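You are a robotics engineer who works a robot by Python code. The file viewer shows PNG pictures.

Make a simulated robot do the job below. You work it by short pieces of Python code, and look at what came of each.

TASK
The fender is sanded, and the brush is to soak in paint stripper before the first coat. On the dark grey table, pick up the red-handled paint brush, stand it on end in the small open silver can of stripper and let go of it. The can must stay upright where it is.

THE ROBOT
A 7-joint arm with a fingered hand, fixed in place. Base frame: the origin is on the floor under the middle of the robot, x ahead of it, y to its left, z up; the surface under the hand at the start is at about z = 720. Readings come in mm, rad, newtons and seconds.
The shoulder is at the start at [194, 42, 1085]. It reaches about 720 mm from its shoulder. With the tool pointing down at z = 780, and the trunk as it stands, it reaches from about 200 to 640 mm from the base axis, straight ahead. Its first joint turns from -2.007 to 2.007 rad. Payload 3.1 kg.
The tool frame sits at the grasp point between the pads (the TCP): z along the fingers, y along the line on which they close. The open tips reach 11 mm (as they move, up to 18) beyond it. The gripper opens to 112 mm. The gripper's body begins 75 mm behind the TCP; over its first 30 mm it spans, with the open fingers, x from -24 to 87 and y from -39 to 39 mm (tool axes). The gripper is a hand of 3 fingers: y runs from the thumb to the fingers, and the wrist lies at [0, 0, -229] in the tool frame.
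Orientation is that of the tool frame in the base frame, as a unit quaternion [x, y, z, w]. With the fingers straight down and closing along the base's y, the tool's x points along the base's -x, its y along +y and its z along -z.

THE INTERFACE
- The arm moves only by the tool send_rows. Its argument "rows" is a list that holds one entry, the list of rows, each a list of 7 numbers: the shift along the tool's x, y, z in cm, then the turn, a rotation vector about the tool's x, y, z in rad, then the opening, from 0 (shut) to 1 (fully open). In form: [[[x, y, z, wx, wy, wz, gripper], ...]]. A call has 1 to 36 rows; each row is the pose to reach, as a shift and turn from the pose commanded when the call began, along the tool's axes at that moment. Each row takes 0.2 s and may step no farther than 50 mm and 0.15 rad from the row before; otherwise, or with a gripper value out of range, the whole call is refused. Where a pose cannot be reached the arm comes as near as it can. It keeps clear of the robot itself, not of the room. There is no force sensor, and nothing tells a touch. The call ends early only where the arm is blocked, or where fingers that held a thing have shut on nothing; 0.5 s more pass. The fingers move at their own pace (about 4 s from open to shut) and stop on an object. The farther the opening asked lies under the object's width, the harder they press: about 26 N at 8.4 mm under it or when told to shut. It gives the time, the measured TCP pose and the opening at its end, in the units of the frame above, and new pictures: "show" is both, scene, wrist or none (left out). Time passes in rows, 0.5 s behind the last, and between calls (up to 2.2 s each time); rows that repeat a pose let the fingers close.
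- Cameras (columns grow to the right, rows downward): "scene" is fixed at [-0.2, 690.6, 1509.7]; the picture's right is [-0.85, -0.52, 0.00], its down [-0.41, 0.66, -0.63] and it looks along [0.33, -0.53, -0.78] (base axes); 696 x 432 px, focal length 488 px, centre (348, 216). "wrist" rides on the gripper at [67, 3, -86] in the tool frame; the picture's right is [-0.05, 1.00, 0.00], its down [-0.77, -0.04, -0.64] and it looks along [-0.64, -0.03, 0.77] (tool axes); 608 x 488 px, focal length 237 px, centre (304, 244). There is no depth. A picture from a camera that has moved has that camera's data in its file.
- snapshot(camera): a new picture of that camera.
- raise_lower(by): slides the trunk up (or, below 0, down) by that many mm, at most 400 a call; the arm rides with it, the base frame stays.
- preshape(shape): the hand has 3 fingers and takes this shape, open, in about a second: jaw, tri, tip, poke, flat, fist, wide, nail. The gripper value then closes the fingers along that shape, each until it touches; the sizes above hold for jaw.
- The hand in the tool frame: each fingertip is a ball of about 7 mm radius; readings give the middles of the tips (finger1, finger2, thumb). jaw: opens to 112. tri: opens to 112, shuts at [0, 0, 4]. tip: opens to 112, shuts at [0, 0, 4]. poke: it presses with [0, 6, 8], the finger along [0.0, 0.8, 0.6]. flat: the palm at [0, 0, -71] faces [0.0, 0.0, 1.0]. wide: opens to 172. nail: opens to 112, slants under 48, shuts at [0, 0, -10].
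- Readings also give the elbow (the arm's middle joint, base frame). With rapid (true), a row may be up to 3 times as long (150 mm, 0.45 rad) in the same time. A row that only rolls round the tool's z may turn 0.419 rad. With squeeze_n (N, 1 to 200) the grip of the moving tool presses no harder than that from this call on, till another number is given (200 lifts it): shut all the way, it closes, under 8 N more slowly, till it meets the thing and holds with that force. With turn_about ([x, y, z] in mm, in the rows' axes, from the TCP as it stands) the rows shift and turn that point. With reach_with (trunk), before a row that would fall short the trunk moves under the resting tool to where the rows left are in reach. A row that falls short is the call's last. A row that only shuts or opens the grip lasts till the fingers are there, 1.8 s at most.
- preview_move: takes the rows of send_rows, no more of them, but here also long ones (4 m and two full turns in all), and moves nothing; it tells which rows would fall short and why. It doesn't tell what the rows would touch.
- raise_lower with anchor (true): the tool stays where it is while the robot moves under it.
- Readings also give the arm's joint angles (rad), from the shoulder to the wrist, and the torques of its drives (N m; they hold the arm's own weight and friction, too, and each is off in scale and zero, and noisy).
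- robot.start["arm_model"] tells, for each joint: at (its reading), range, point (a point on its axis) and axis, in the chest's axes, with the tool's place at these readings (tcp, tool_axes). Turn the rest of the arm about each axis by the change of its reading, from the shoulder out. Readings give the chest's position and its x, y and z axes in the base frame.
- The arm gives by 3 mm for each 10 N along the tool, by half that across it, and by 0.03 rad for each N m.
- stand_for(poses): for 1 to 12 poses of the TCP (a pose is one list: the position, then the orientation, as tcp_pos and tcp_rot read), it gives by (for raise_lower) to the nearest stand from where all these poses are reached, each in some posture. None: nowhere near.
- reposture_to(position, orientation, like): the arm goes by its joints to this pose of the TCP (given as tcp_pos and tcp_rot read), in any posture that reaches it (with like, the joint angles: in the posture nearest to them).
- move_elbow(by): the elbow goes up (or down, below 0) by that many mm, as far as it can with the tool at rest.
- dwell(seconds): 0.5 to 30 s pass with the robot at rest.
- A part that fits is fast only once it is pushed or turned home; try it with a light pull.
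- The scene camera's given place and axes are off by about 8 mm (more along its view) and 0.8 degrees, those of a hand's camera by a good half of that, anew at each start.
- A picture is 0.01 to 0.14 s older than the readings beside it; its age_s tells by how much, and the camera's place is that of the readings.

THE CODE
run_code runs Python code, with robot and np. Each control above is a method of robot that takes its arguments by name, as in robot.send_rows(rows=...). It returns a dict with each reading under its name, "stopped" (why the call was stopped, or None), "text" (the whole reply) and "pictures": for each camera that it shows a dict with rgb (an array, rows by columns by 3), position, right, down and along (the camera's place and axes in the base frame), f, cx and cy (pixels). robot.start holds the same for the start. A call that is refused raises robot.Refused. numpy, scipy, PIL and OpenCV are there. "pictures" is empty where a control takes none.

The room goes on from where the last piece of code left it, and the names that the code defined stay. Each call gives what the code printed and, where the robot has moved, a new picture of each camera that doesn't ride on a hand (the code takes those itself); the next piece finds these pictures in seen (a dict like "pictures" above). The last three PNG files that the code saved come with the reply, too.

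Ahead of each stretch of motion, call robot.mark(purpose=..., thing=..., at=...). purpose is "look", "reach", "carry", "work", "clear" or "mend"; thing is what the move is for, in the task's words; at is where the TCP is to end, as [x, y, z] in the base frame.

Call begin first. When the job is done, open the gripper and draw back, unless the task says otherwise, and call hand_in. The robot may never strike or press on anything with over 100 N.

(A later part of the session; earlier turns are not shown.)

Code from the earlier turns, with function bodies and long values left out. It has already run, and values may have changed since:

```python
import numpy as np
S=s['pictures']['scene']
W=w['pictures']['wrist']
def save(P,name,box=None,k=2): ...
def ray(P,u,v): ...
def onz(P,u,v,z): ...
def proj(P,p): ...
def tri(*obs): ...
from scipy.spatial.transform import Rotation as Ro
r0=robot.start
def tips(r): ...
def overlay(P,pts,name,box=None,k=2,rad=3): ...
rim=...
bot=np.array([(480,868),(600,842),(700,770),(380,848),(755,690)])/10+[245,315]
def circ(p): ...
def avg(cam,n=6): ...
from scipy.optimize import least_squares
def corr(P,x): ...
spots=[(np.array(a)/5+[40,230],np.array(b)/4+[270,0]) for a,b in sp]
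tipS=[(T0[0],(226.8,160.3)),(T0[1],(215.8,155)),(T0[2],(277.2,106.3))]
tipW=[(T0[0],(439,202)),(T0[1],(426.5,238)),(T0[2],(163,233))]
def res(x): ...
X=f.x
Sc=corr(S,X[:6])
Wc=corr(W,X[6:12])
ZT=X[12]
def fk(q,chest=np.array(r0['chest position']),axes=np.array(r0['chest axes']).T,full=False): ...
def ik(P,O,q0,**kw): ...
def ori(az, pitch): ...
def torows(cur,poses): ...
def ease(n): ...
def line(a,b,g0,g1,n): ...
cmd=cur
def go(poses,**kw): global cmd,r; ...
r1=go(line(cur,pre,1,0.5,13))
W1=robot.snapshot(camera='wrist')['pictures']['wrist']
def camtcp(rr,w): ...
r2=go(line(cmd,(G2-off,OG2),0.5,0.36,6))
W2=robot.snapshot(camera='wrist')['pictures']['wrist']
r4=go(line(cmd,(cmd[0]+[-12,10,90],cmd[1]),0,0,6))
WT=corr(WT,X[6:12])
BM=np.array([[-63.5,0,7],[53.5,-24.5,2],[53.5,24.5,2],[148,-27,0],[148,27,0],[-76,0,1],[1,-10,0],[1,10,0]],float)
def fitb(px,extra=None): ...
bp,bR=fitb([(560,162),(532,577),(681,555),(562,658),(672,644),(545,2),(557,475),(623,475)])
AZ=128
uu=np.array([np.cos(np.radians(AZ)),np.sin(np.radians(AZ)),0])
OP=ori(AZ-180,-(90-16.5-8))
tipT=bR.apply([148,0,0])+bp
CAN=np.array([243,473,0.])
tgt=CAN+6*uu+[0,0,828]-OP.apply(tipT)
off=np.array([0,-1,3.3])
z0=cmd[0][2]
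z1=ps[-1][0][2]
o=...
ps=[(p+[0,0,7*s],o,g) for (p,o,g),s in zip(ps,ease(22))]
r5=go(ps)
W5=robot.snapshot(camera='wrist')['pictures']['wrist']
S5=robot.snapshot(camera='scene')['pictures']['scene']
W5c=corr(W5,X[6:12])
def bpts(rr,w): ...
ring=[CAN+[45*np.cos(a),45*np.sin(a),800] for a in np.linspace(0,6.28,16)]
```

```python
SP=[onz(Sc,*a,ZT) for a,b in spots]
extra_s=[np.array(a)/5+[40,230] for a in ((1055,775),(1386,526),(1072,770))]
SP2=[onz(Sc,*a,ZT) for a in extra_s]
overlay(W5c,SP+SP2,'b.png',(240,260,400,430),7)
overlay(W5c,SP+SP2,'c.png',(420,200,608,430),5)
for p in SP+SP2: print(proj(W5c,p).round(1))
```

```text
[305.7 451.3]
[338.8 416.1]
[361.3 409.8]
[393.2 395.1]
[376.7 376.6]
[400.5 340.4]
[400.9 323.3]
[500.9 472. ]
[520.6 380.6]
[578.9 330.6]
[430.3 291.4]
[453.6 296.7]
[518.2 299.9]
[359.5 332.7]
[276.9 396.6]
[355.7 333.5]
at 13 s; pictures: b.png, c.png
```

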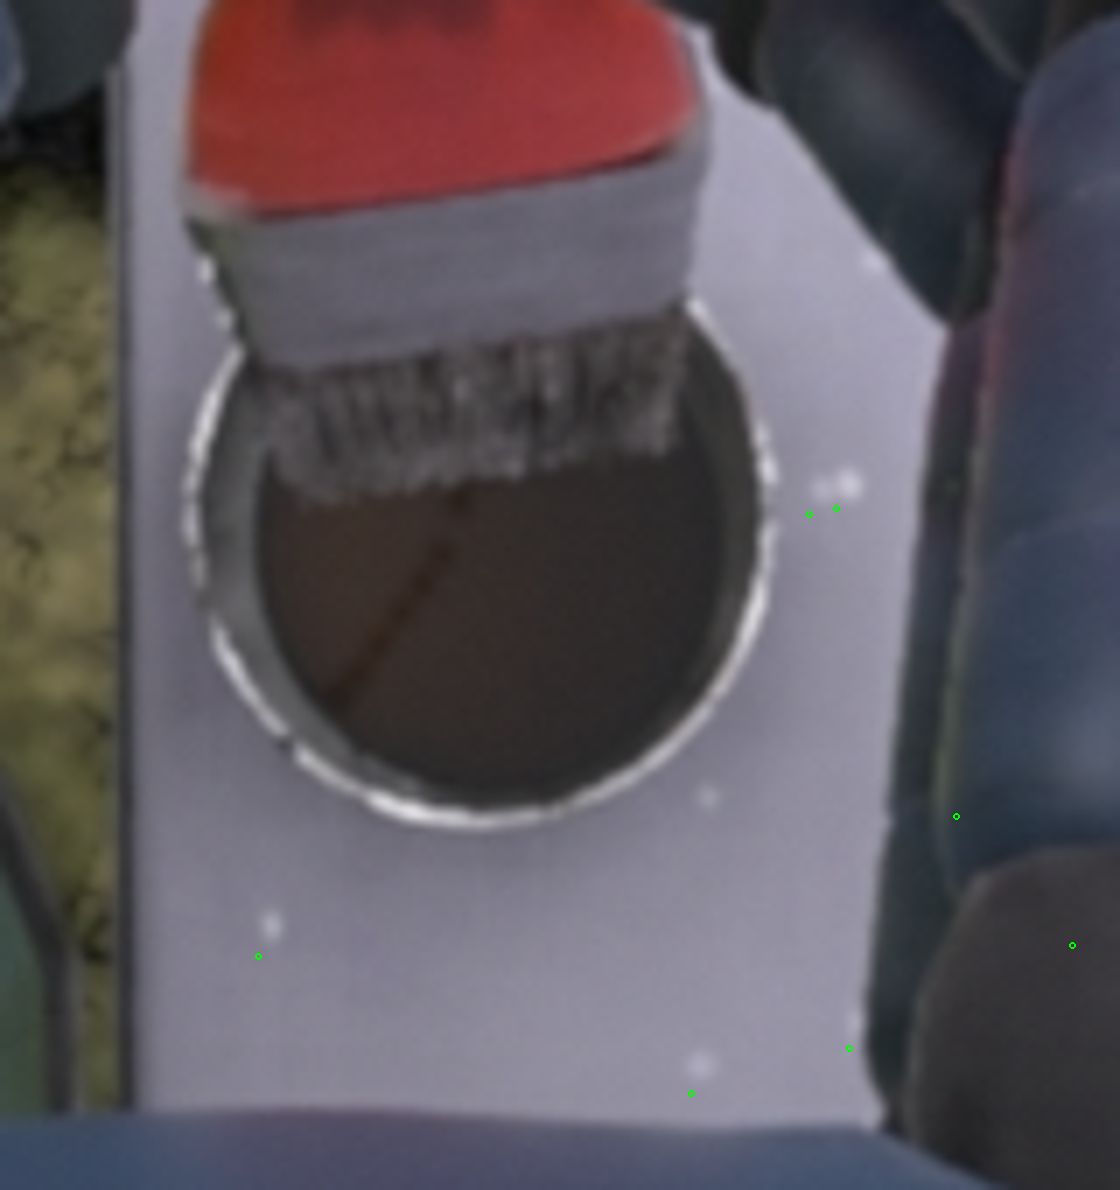

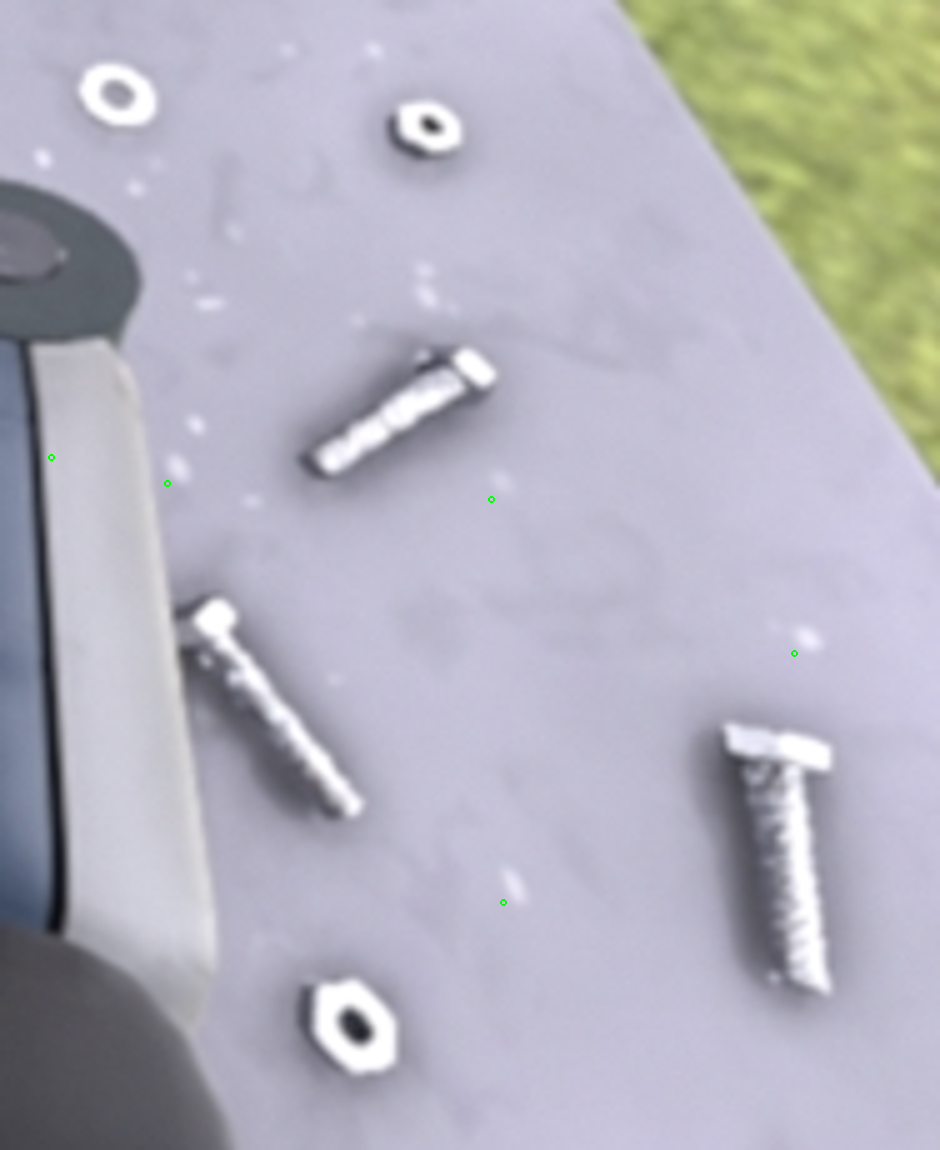

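```python
b7=lambda q:np.array(q)/7+[240,260]; c5=lambda q:np.array(q)/5+[420,200]; a6=lambda q:np.array(q)/6+[200,210]
m5=[(spots[1][0],b7((701,1065))),(spots[8][0],c5((513,886))),(spots[9][0],c5((807,638))),(spots[11][0],c5((177,467))),(spots[12][0],c5((502,483))),(extra_s[0],b7((848,485))),(extra_s[1],b7((271,926))),(extra_s[2],b7((822,490)))]
rim5=[b7(q) for q in ((235,355),(203,430),(193,520),(225,650),(310,765),(400,808),(480,820),(600,795),(700,715),(755,610),(767,470),(700,315))]
views=[(r0,W),(r1,W1),(r2,W2),(r5,W5)]
def mk(rr,w,xm,xn):
    o=Ro.from_quat(rr['tcp_rot']);p=(camtcp(rr,w)+np.array(rr['tcp_pos']))/2+xn[:3];o=Ro.from_rotvec(xn[3:])*o
    c=corr(WT0,xm);c=dict(c,position=p+o.apply(c['position']),right=o.apply(c['right']),down=o.apply(c['down']),along=o.apply(c['along']),rgb=w['rgb'])
    return p,o,c
o=Ro.from_quat(r1['tcp_rot'])
WT0=dict(position=np.array([67,3,-86.3]),right=o.inv().apply(W1['right']),down=o.inv().apply(W1['down']),along=o.inv().apply(W1['along']),f=W1['f'],cx=304.,cy=244.)
nt0=np.array([[10,63,4],[-10,63,4],[0,-64,3.]]);nt1=np.array([[10,35,4],[-10,35,4],[0,-36,3.]])
def res(x):
    s=corr(S,x[:6]);z=x[12];V=[mk(rr,w,x[6:12],x[13+6*i:19+6*i]) for i,(rr,w) in enumerate(views)]
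    can=x[37:41];hole=x[41:44];r=[];wt=corr(WT0,x[6:12])
    for a,b in spots: r+=list((proj(V[0][2],onz(s,*a,z))-b)/0.4)
    for a,b in m5: r+=list((proj(V[3][2],onz(s,*a,z))-b)/0.5)
    for c,q in ((s,(246.8,206.1)),(V[0][2],(268.9,185.9)),(V[1][2],(289.1,63.5)),(V[2][2],(288.6,72.5))): r+=list((proj(c,hole)-q)/0.5)
    for t,(p,q) in zip(nt0,tipS): r+=list((proj(s,V[0][0]+V[0][1].apply(t))-q)/1.0)
    for t,(p,q) in zip(nt0,tipW): r+=list((proj(wt,t)-q)/2.0)
    for t,q in zip(nt1,((1068,172),(1042,345),(303,292))): r+=list((proj(wt,t)-(np.array(q)/5+[160,170]))/1.5)
    for q in rim: r.append((np.linalg.norm(onz(s,*q,can[2])[:2]-can[:2])-can[3])/0.8)
    for q in rim5: r.append((np.linalg.norm(onz(V[3][2],*q,can[2])[:2]-can[:2])-can[3])/0.8)
    for q in bot: r.append((np.linalg.norm(onz(s,*q,z)[:2]-can[:2])-can[3]-0.5)/1.5)
    r+=list(x[:3]/[5,5,10])+list(x[3:6]/0.009)+list(x[6:9]/[3,3,5])+list(x[9:12]/0.005)+[(z-720)/5]
    for i in range(4): r+=list(x[13+6*i:16+6*i]/1.0)+list(x[16+6*i:19+6*i]/0.002)
    return np.array(r)
x0=np.r_[X,np.zeros(24),243,473,800,45,529.5,239.5,736]
f=least_squares(res,x0,x_scale='jac');Y=f.x;sd=np.sqrt(np.diag(np.linalg.inv(f.jac.T@f.jac)))
np.set_printoptions(suppress=True)
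print(f.cost,len(f.fun),Y[:13].round(4),sd[12],'can',Y[37:41].round(1),sd[37:41].round(1),Y[41:].round(1),Y[31:37].round(3))
Sc2=corr(S5,Y[:6]);p5,o5,W5d=mk(r5,W5,Y[6:12],Y[31:37]);print(p5)
for n,a,b in (('tipL',(425,872),(668,448)),('tipR',(632,818),(285,492)),('ferL',(380,735),(707,130)),('ferR',(604,685),(185,190))):
    print(n,tri((Sc2,*a6(a)),(W5d,*b7(b))))
print('hole far face',tri((Sc2,*a6((441,573))),(W5d,278,66)))
print('liquid',[circ(np.array([onz(W5d,*b7(q),z) for q in ((258,540),(285,665),(350,750),(722,560),(705,450),(700,665))])) for z in (740,760,780)])
```

```text
10.660540678385985 136 [ -3.7131  -2.6054  -2.9405   0.0076   0.0001   0.0054   4.1435   2.8952
  -0.0063  -0.0024  -0.0035  -0.0007 720.2747] 2.462029448908148 can [241.3 476.2 804.5  44.6] [1.  1.  2.3 0.3] [530.9 238.2 735.7] [-0.175 -0.293 -0.034 -0.     0.     0.   ]
[226.40851773 495.05787678 981.59956909]
tipL (array([260.9, 497.2, 815.2]), [0.4, 0.4])
tipR (array([221.3, 459.3, 822.4]), [1.7, 1.7])
ferL (array([249. , 507.1, 922. ]), [0.5, 0.5])
ferR (array([213.1, 472.5, 923.8]), [0.2, 0.2])
hole far face (array([ 210.9,  512.3, 1038. ]), [0.4, 0.4])
liquid [(array([241.9, 475.7]), np.float64(44.1)), (array([243.3, 474.6]), np.float64(41.5)), (array([244.7, 473.5]), np.float64(38.9))]
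at 13 s; pictures: none, as the robot has not moved
```

```python
V=[mk(rr,w,Y[6:12],Y[13+6*i:19+6*i]) for i,(rr,w) in enumerate(views)]
t,e=tri((V[0][2],221.3,251.3),(V[1][2],304,289),(V[2][2],309,343.5));print(t,e,V[2][1].inv().apply(t-V[2][0]),np.linalg.norm(V[2][1].inv().apply(t-V[2][0])-[0,0,4]))
for z in (830,835,840):
    a=(onz(Sc2,*a6((425,872)),z)+onz(Sc2,*a6((632,818)),z))/2;b=(onz(W5d,*b7((668,448)),z)+onz(W5d,*b7((285,495)),z))/2
    m=(a+b)/2;print(z,m.round(1),np.linalg.norm(a-b).round(1),np.linalg.norm(o5.inv().apply(m-p5)-[0,0,4]).round(1))
```

```text
[689.2 104.9 733. ] [1.3, 2.4, 1.1] [-144.75552448    1.06584196   20.60680503] 145.70890109966086
830 [239.6 479.3 830. ] 7.2 151.9
835 [238.9 479.9 835. ] 10.0 146.8
840 [238.3 480.4 840. ] 12.9 141.8
at 13 s; pictures: none, as the robot has not moved
```

```python
u2=np.array([np.cos(np.radians(134)),np.sin(np.radians(134)),0])
dlt=4.5*u2+np.array([-0.6,-0.6,-112])
robot.mark(purpose='carry',thing='red-handled paint brush',at=(p5+dlt).tolist())
r6=go(line(cmd,(cmd[0]+dlt,cmd[1]),0,0,13))
W6=robot.snapshot(camera='wrist')['pictures']['wrist'];S6=robot.snapshot(camera='scene')['pictures']['scene']
p6,o6,W6d=mk(r6,W6,Y[6:12],np.zeros(6));print(p6,p6-p5)
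ring=[np.array([Y[37]+Y[40]*np.cos(a),Y[38]+Y[40]*np.sin(a),Y[39]]) for a in np.linspace(0,6.28,16)]
overlay(W6d,ring,'b.png');overlay(corr(S6,Y[:6]),ring,'a.png',(220,250,350,410),7)
```

```text
t: 16.1
tcp_pos: [221.6, 496.1, 874.2]
tcp_rot: [0.365, 0.756, 0.241, -0.488]
grip_width: 18.6
shape: jaw
fingertips: [[10.0, 16.3, 3.8], [-9.8, 12.7, 3.7], [0.2, -14.8, 2.6]]
joint angles: [-0.321, -0.747, 1.131, 1.71, 1.831, 1.052, -1.262]
joint torques: [0.1, 0.81, -6.04, -0.91, 0.04, -0.98, 0.23]
elbow: [302.9, 242.8, 1173.3]
joints allow a turn about the tool's z of: [4.363, -2.793]
trunk travel left (down, up): [-682.0, 308.0]
chest position: [0.4, 1.4, 1104.1]
chest axes: [[1.0, 0.0001, -0.0005], [-0.0001, 1.0, -0.0022], [0.0005, 0.0022, 1.0]]
err [-1.9 -2.5  5.6] [ 0.011 -0.002  0.003]
[221.89008238 496.79019916 874.49514259] [  -4.51843535    1.73232239 -107.1044265 ]
at 16 s; pictures: scene, b.png, a.png
```

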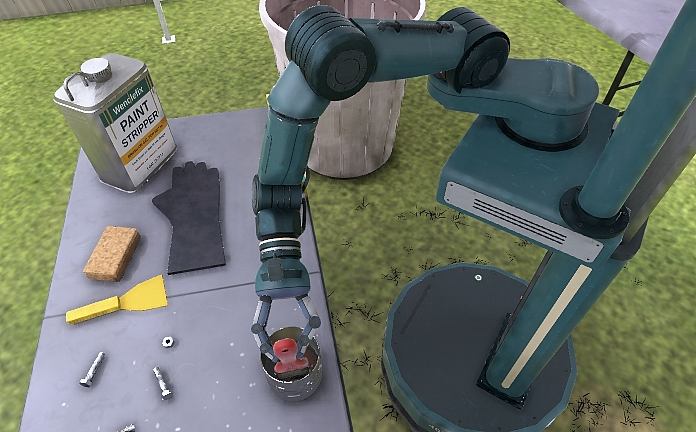

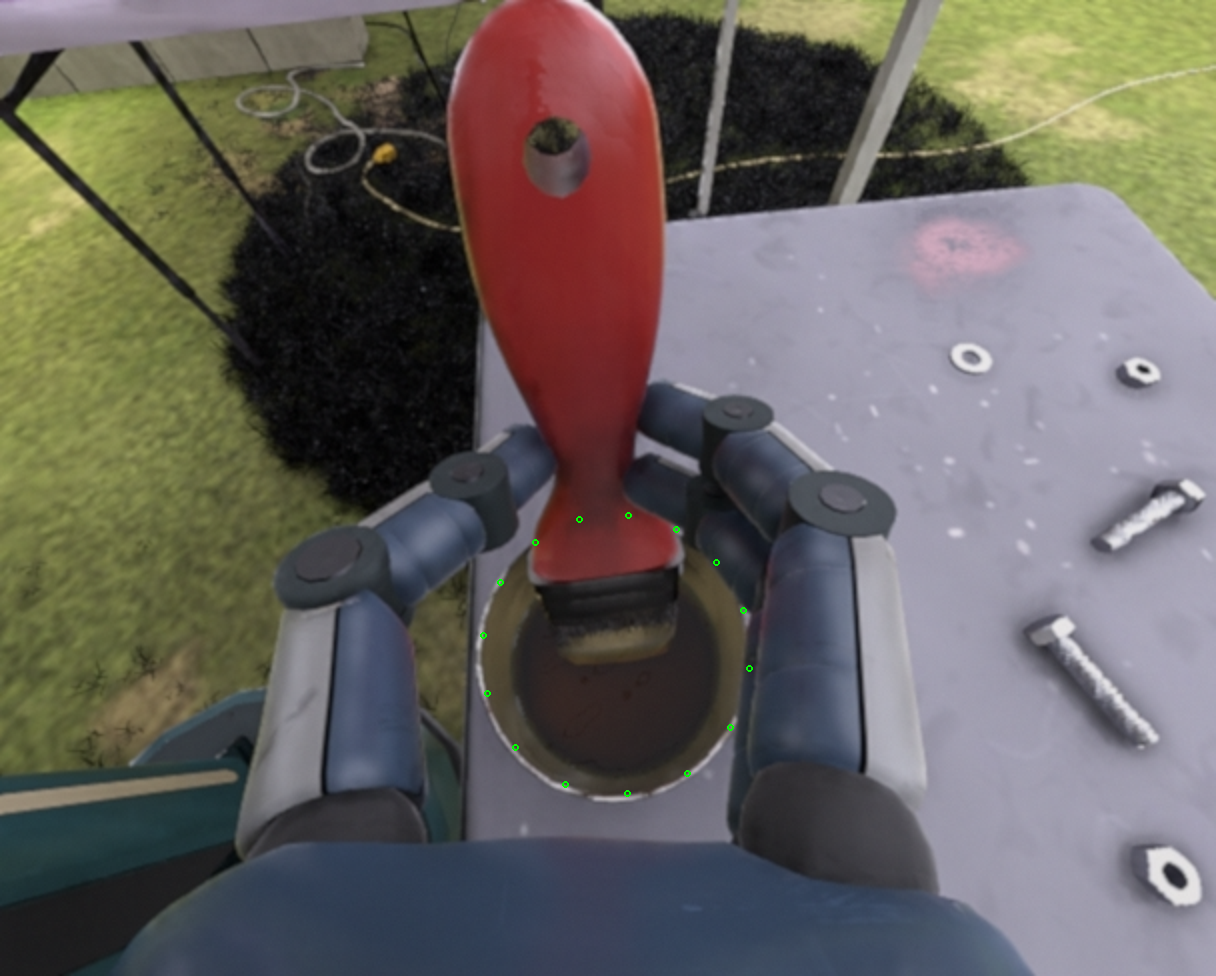

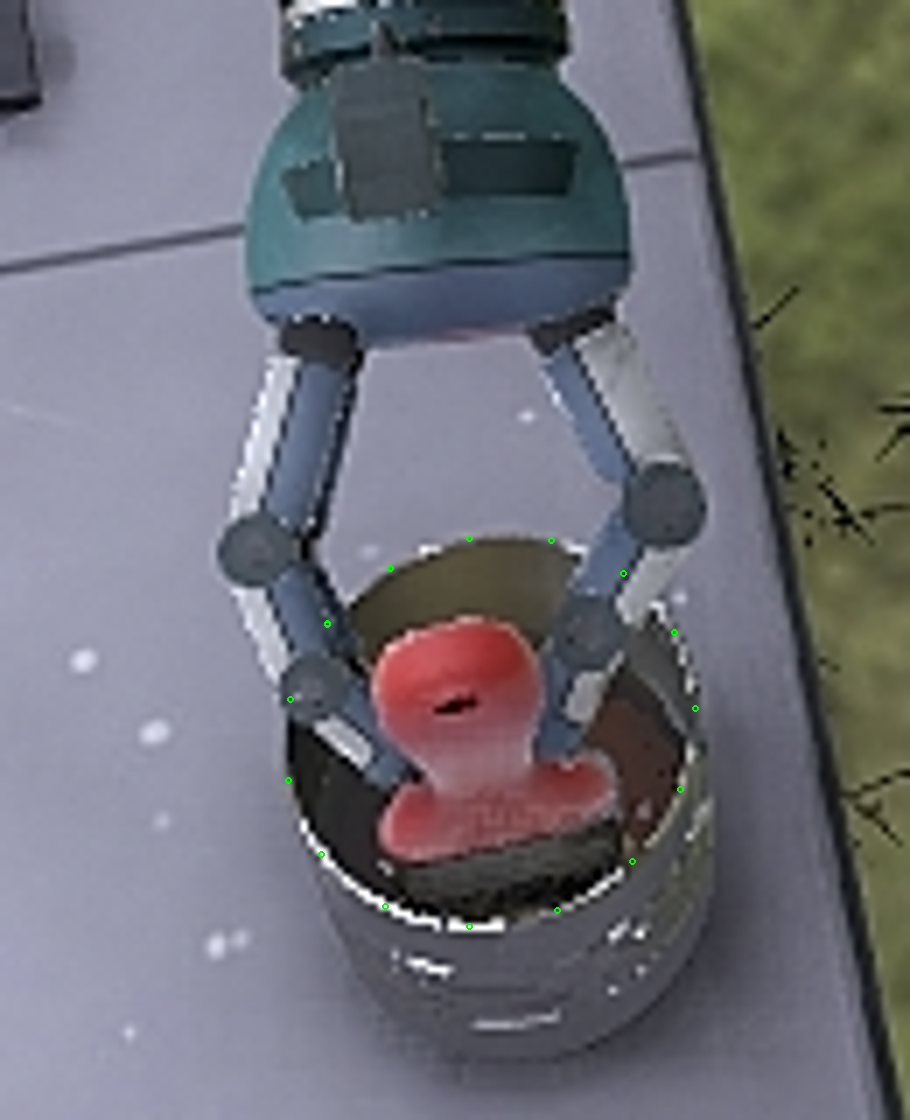

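```python
back=-110*uu+np.array([0,0,70])
robot.mark(purpose='clear',thing='red-handled paint brush',at=(p6+back).tolist())
c=cmd[0]+[0,0,2.5]
r7=go([(c,cmd[1],0.1),(c,cmd[1],0.2),(c,cmd[1],0.3),(c,cmd[1],0.5)])
W7=robot.snapshot(camera='wrist')['pictures']['wrist'];S7=robot.snapshot(camera='scene')['pictures']['scene']
p7,o7,W7d=mk(r7,W7,Y[6:12],np.zeros(6))
overlay(W7d,ring,'b.png');overlay(corr(S7,Y[:6]),ring,'a.png',(220,250,350,410),7)
```

```text
t: 18.2
tcp_pos: [223.2, 496.8, 874.0]
tcp_rot: [0.367, 0.756, 0.238, -0.487]
grip_width: 55.3
shape: jaw
fingertips: [[10.7, 35.1, 4.8], [-9.6, 33.7, 4.6], [0.0, -34.9, 2.9]]
joint angles: [-0.319, -0.749, 1.124, 1.716, 1.829, 1.049, -1.258]
joint torques: [-0.96, 0.29, -8.93, -2.13, 0.19, 0.6, 0.21]
elbow: [302.2, 241.1, 1177.3]
joints allow a turn about the tool's z of: [4.363, -2.793]
trunk travel left (down, up): [-682.0, 308.0]
chest position: [1.9, 3.5, 1104.8]
chest axes: [[1.0, 0.0, -0.0012], [0.0, 1.0, -0.003], [0.0012, 0.003, 1.0]]
err [-0.3 -1.8  2.9] [ 0.003 -0.     0.002]
at 18 s; pictures: scene, b.png, a.png
```

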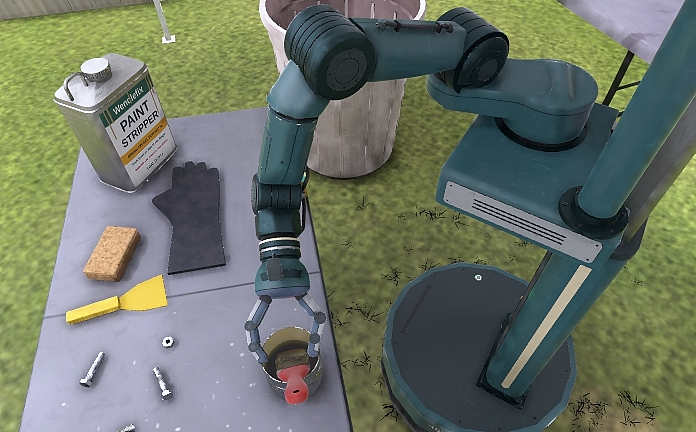

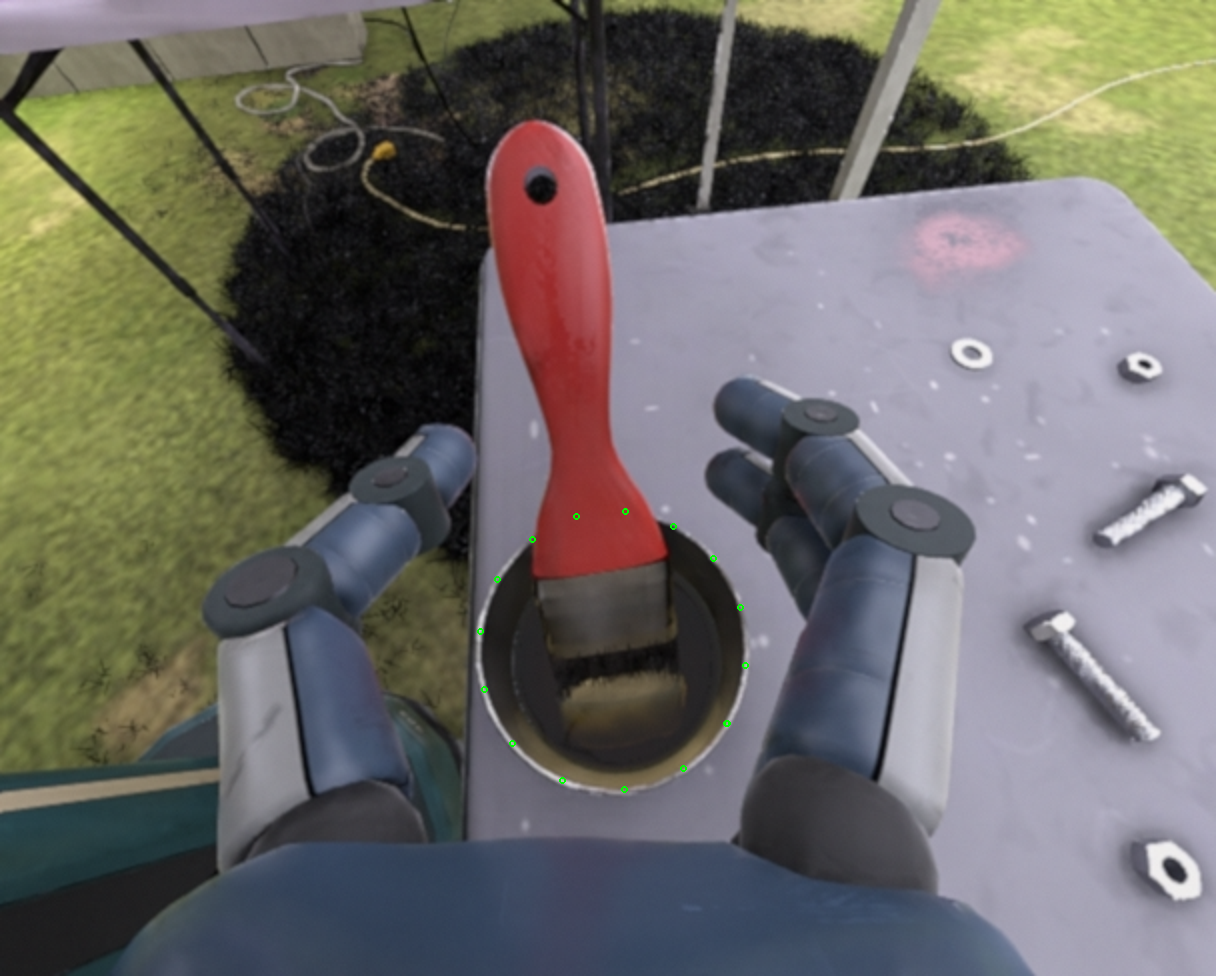

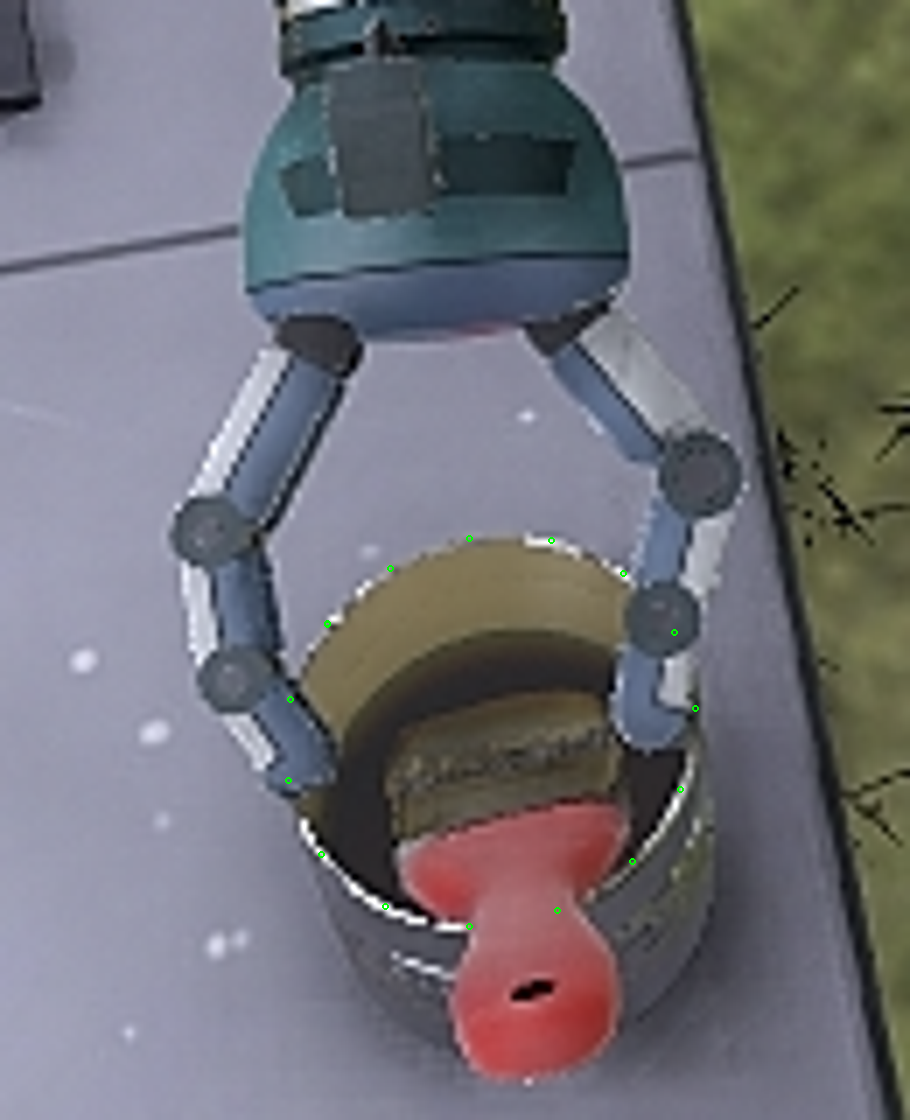

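```python
S7c=corr(S7,Y[:6]);a7=lambda q:np.array(q)/7+[220,250]
h,e=tri((S7c,*a7((532,991))),(W7d,270.5,92.5));print(h,e)
fl,e=tri((S7c,*a7((400,848))),(W7d,334,277));print(fl,e)
fr,e=tri((S7c,*a7((624,808))),(W7d,267,287));print(fr,e)
fm,e=tri((S7c,*a7((510,810))),(W7d,301,285));print(fm,e)
fb,e=tri((S7c,*a7((503,775))),(W7d,307.5,325.5));print(fb,e)
for a in (fm,fb,(fl+fr)/2):
    d=h-a;print(np.linalg.norm(d),np.degrees(np.arccos(d[2]/np.linalg.norm(d))))
W8=robot.snapshot(camera='wrist')['pictures']['wrist'];save(W8,'b.png',(220,220,390,410),6)
print(np.abs(W8['rgb'].astype(float)-W7['rgb']).mean())
```

```text
[174.3 541.9 897.2] [0.2, 0.2]
[241.  509.6 806.7] [0.3, 0.3]
[206.2 476.3 802.9] [0.0, 0.0]
[225.8 490.9 807.2] [0.4, 0.4]
[242.4 475.1 772.9] [0.0, 0.0]
115.55626335253316 38.84538438012418
156.68548113976615 37.50417446451609
115.604292740365 36.93876188330947
8.102691571397756
at 18 s; pictures: b.png
```

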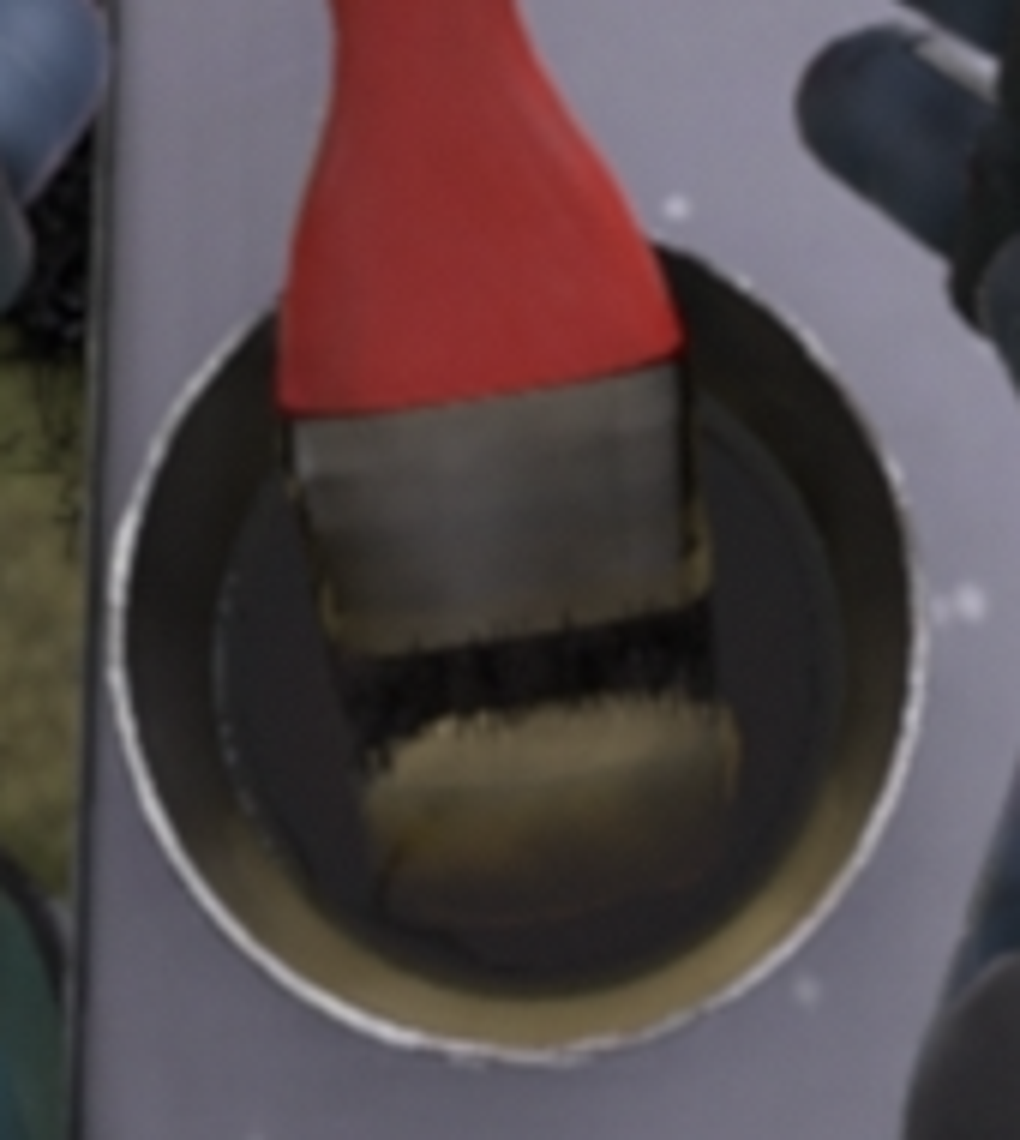

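```python
r8=go(line(cmd,(cmd[0]+back,cmd[1]),0.5,1.0,10))
W9=robot.snapshot(camera='wrist')['pictures']['wrist'];S9=robot.snapshot(camera='scene')['pictures']['scene']
p9,o9,W9d=mk(r8,W9,Y[6:12],np.zeros(6))
overlay(W9d,ring+[h,fl,fr],'b.png');overlay(corr(S9,Y[:6]),ring+[h,fl,fr],'a.png',(220,250,350,420),7)
```

```text
t: 20.7
tcp_pos: [290.2, 409.5, 944.2]
tcp_rot: [0.367, 0.756, 0.239, -0.487]
grip_width: 112.2
shape: jaw
fingertips: [[9.6, 63.3, 4.4], [-10.3, 63.5, 4.5], [-0.8, -63.8, 4.3]]
joint angles: [-0.105, -0.703, 0.846, 1.904, 1.532, 1.126, -1.147]
joint torques: [-0.54, 0.34, -8.3, -1.96, 0.21, 0.62, 0.26]
elbow: [336.6, 160.8, 1236.2]
joints allow a turn about the tool's z of: [4.189, -2.967]
trunk travel left (down, up): [-682.0, 308.0]
chest position: [1.7, 1.5, 1103.9]
chest axes: [[1.0, 0.0, -0.0015], [0.0, 1.0, -0.0024], [0.0015, 0.0024, 1.0]]
err [-1.  -2.4  3.1] [ 0.005 -0.001  0.001]
at 21 s; pictures: scene, b.png, a.png
```

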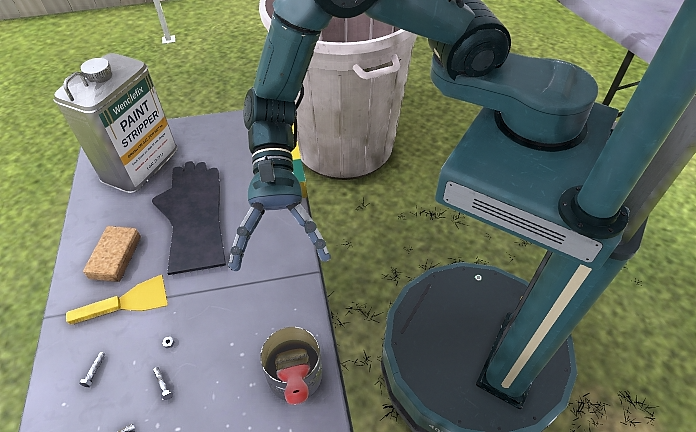

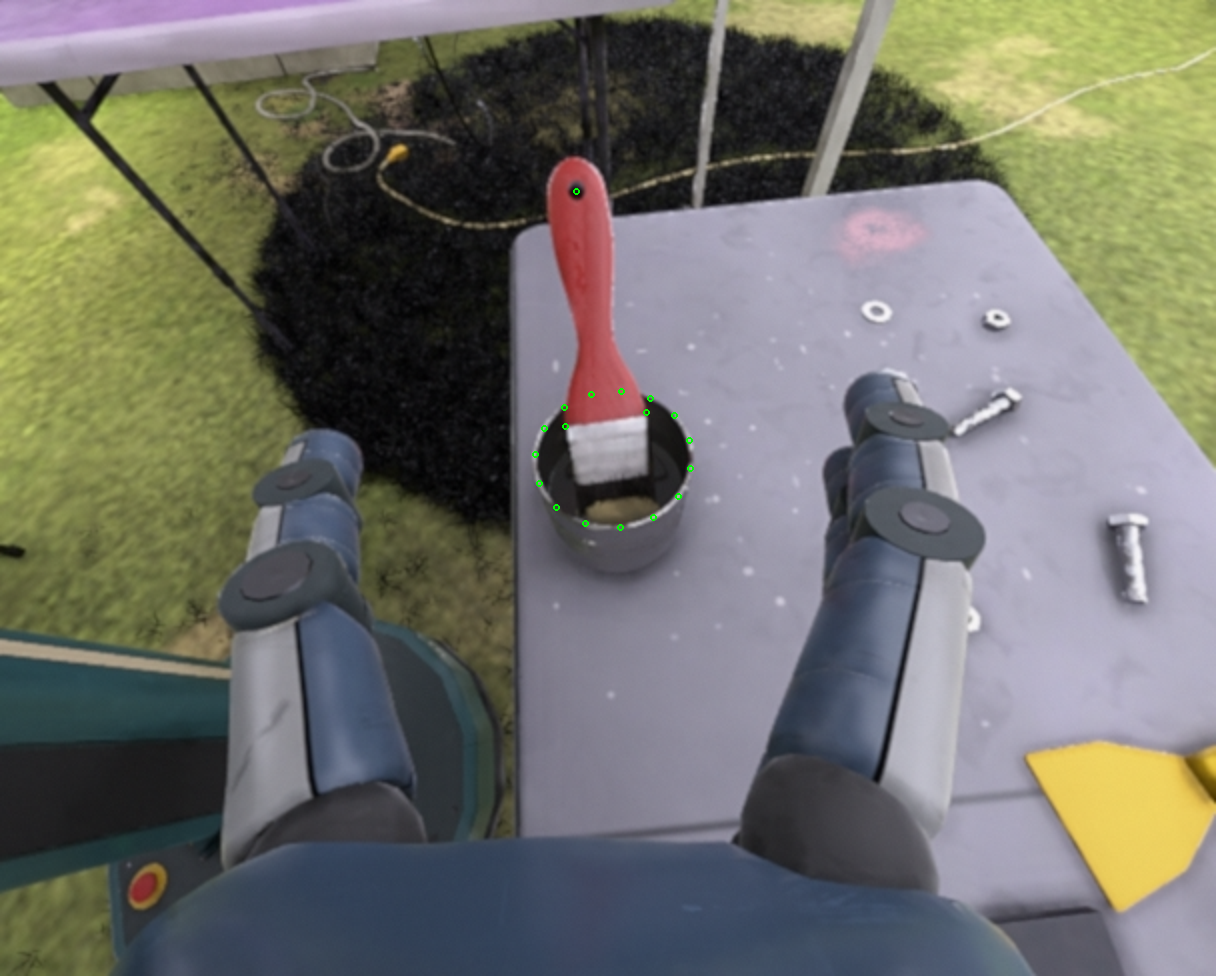

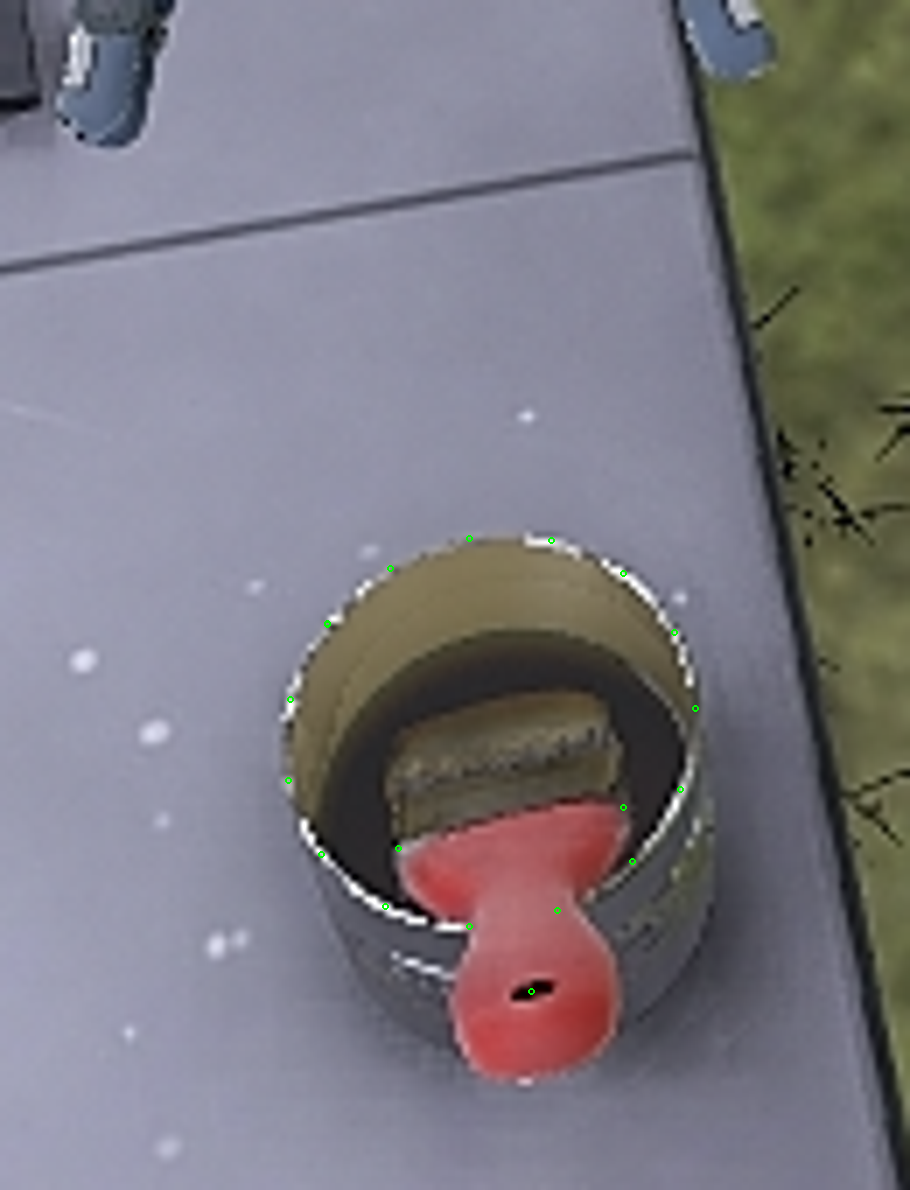

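Request:
hand_in()

```text
Handed in.
```

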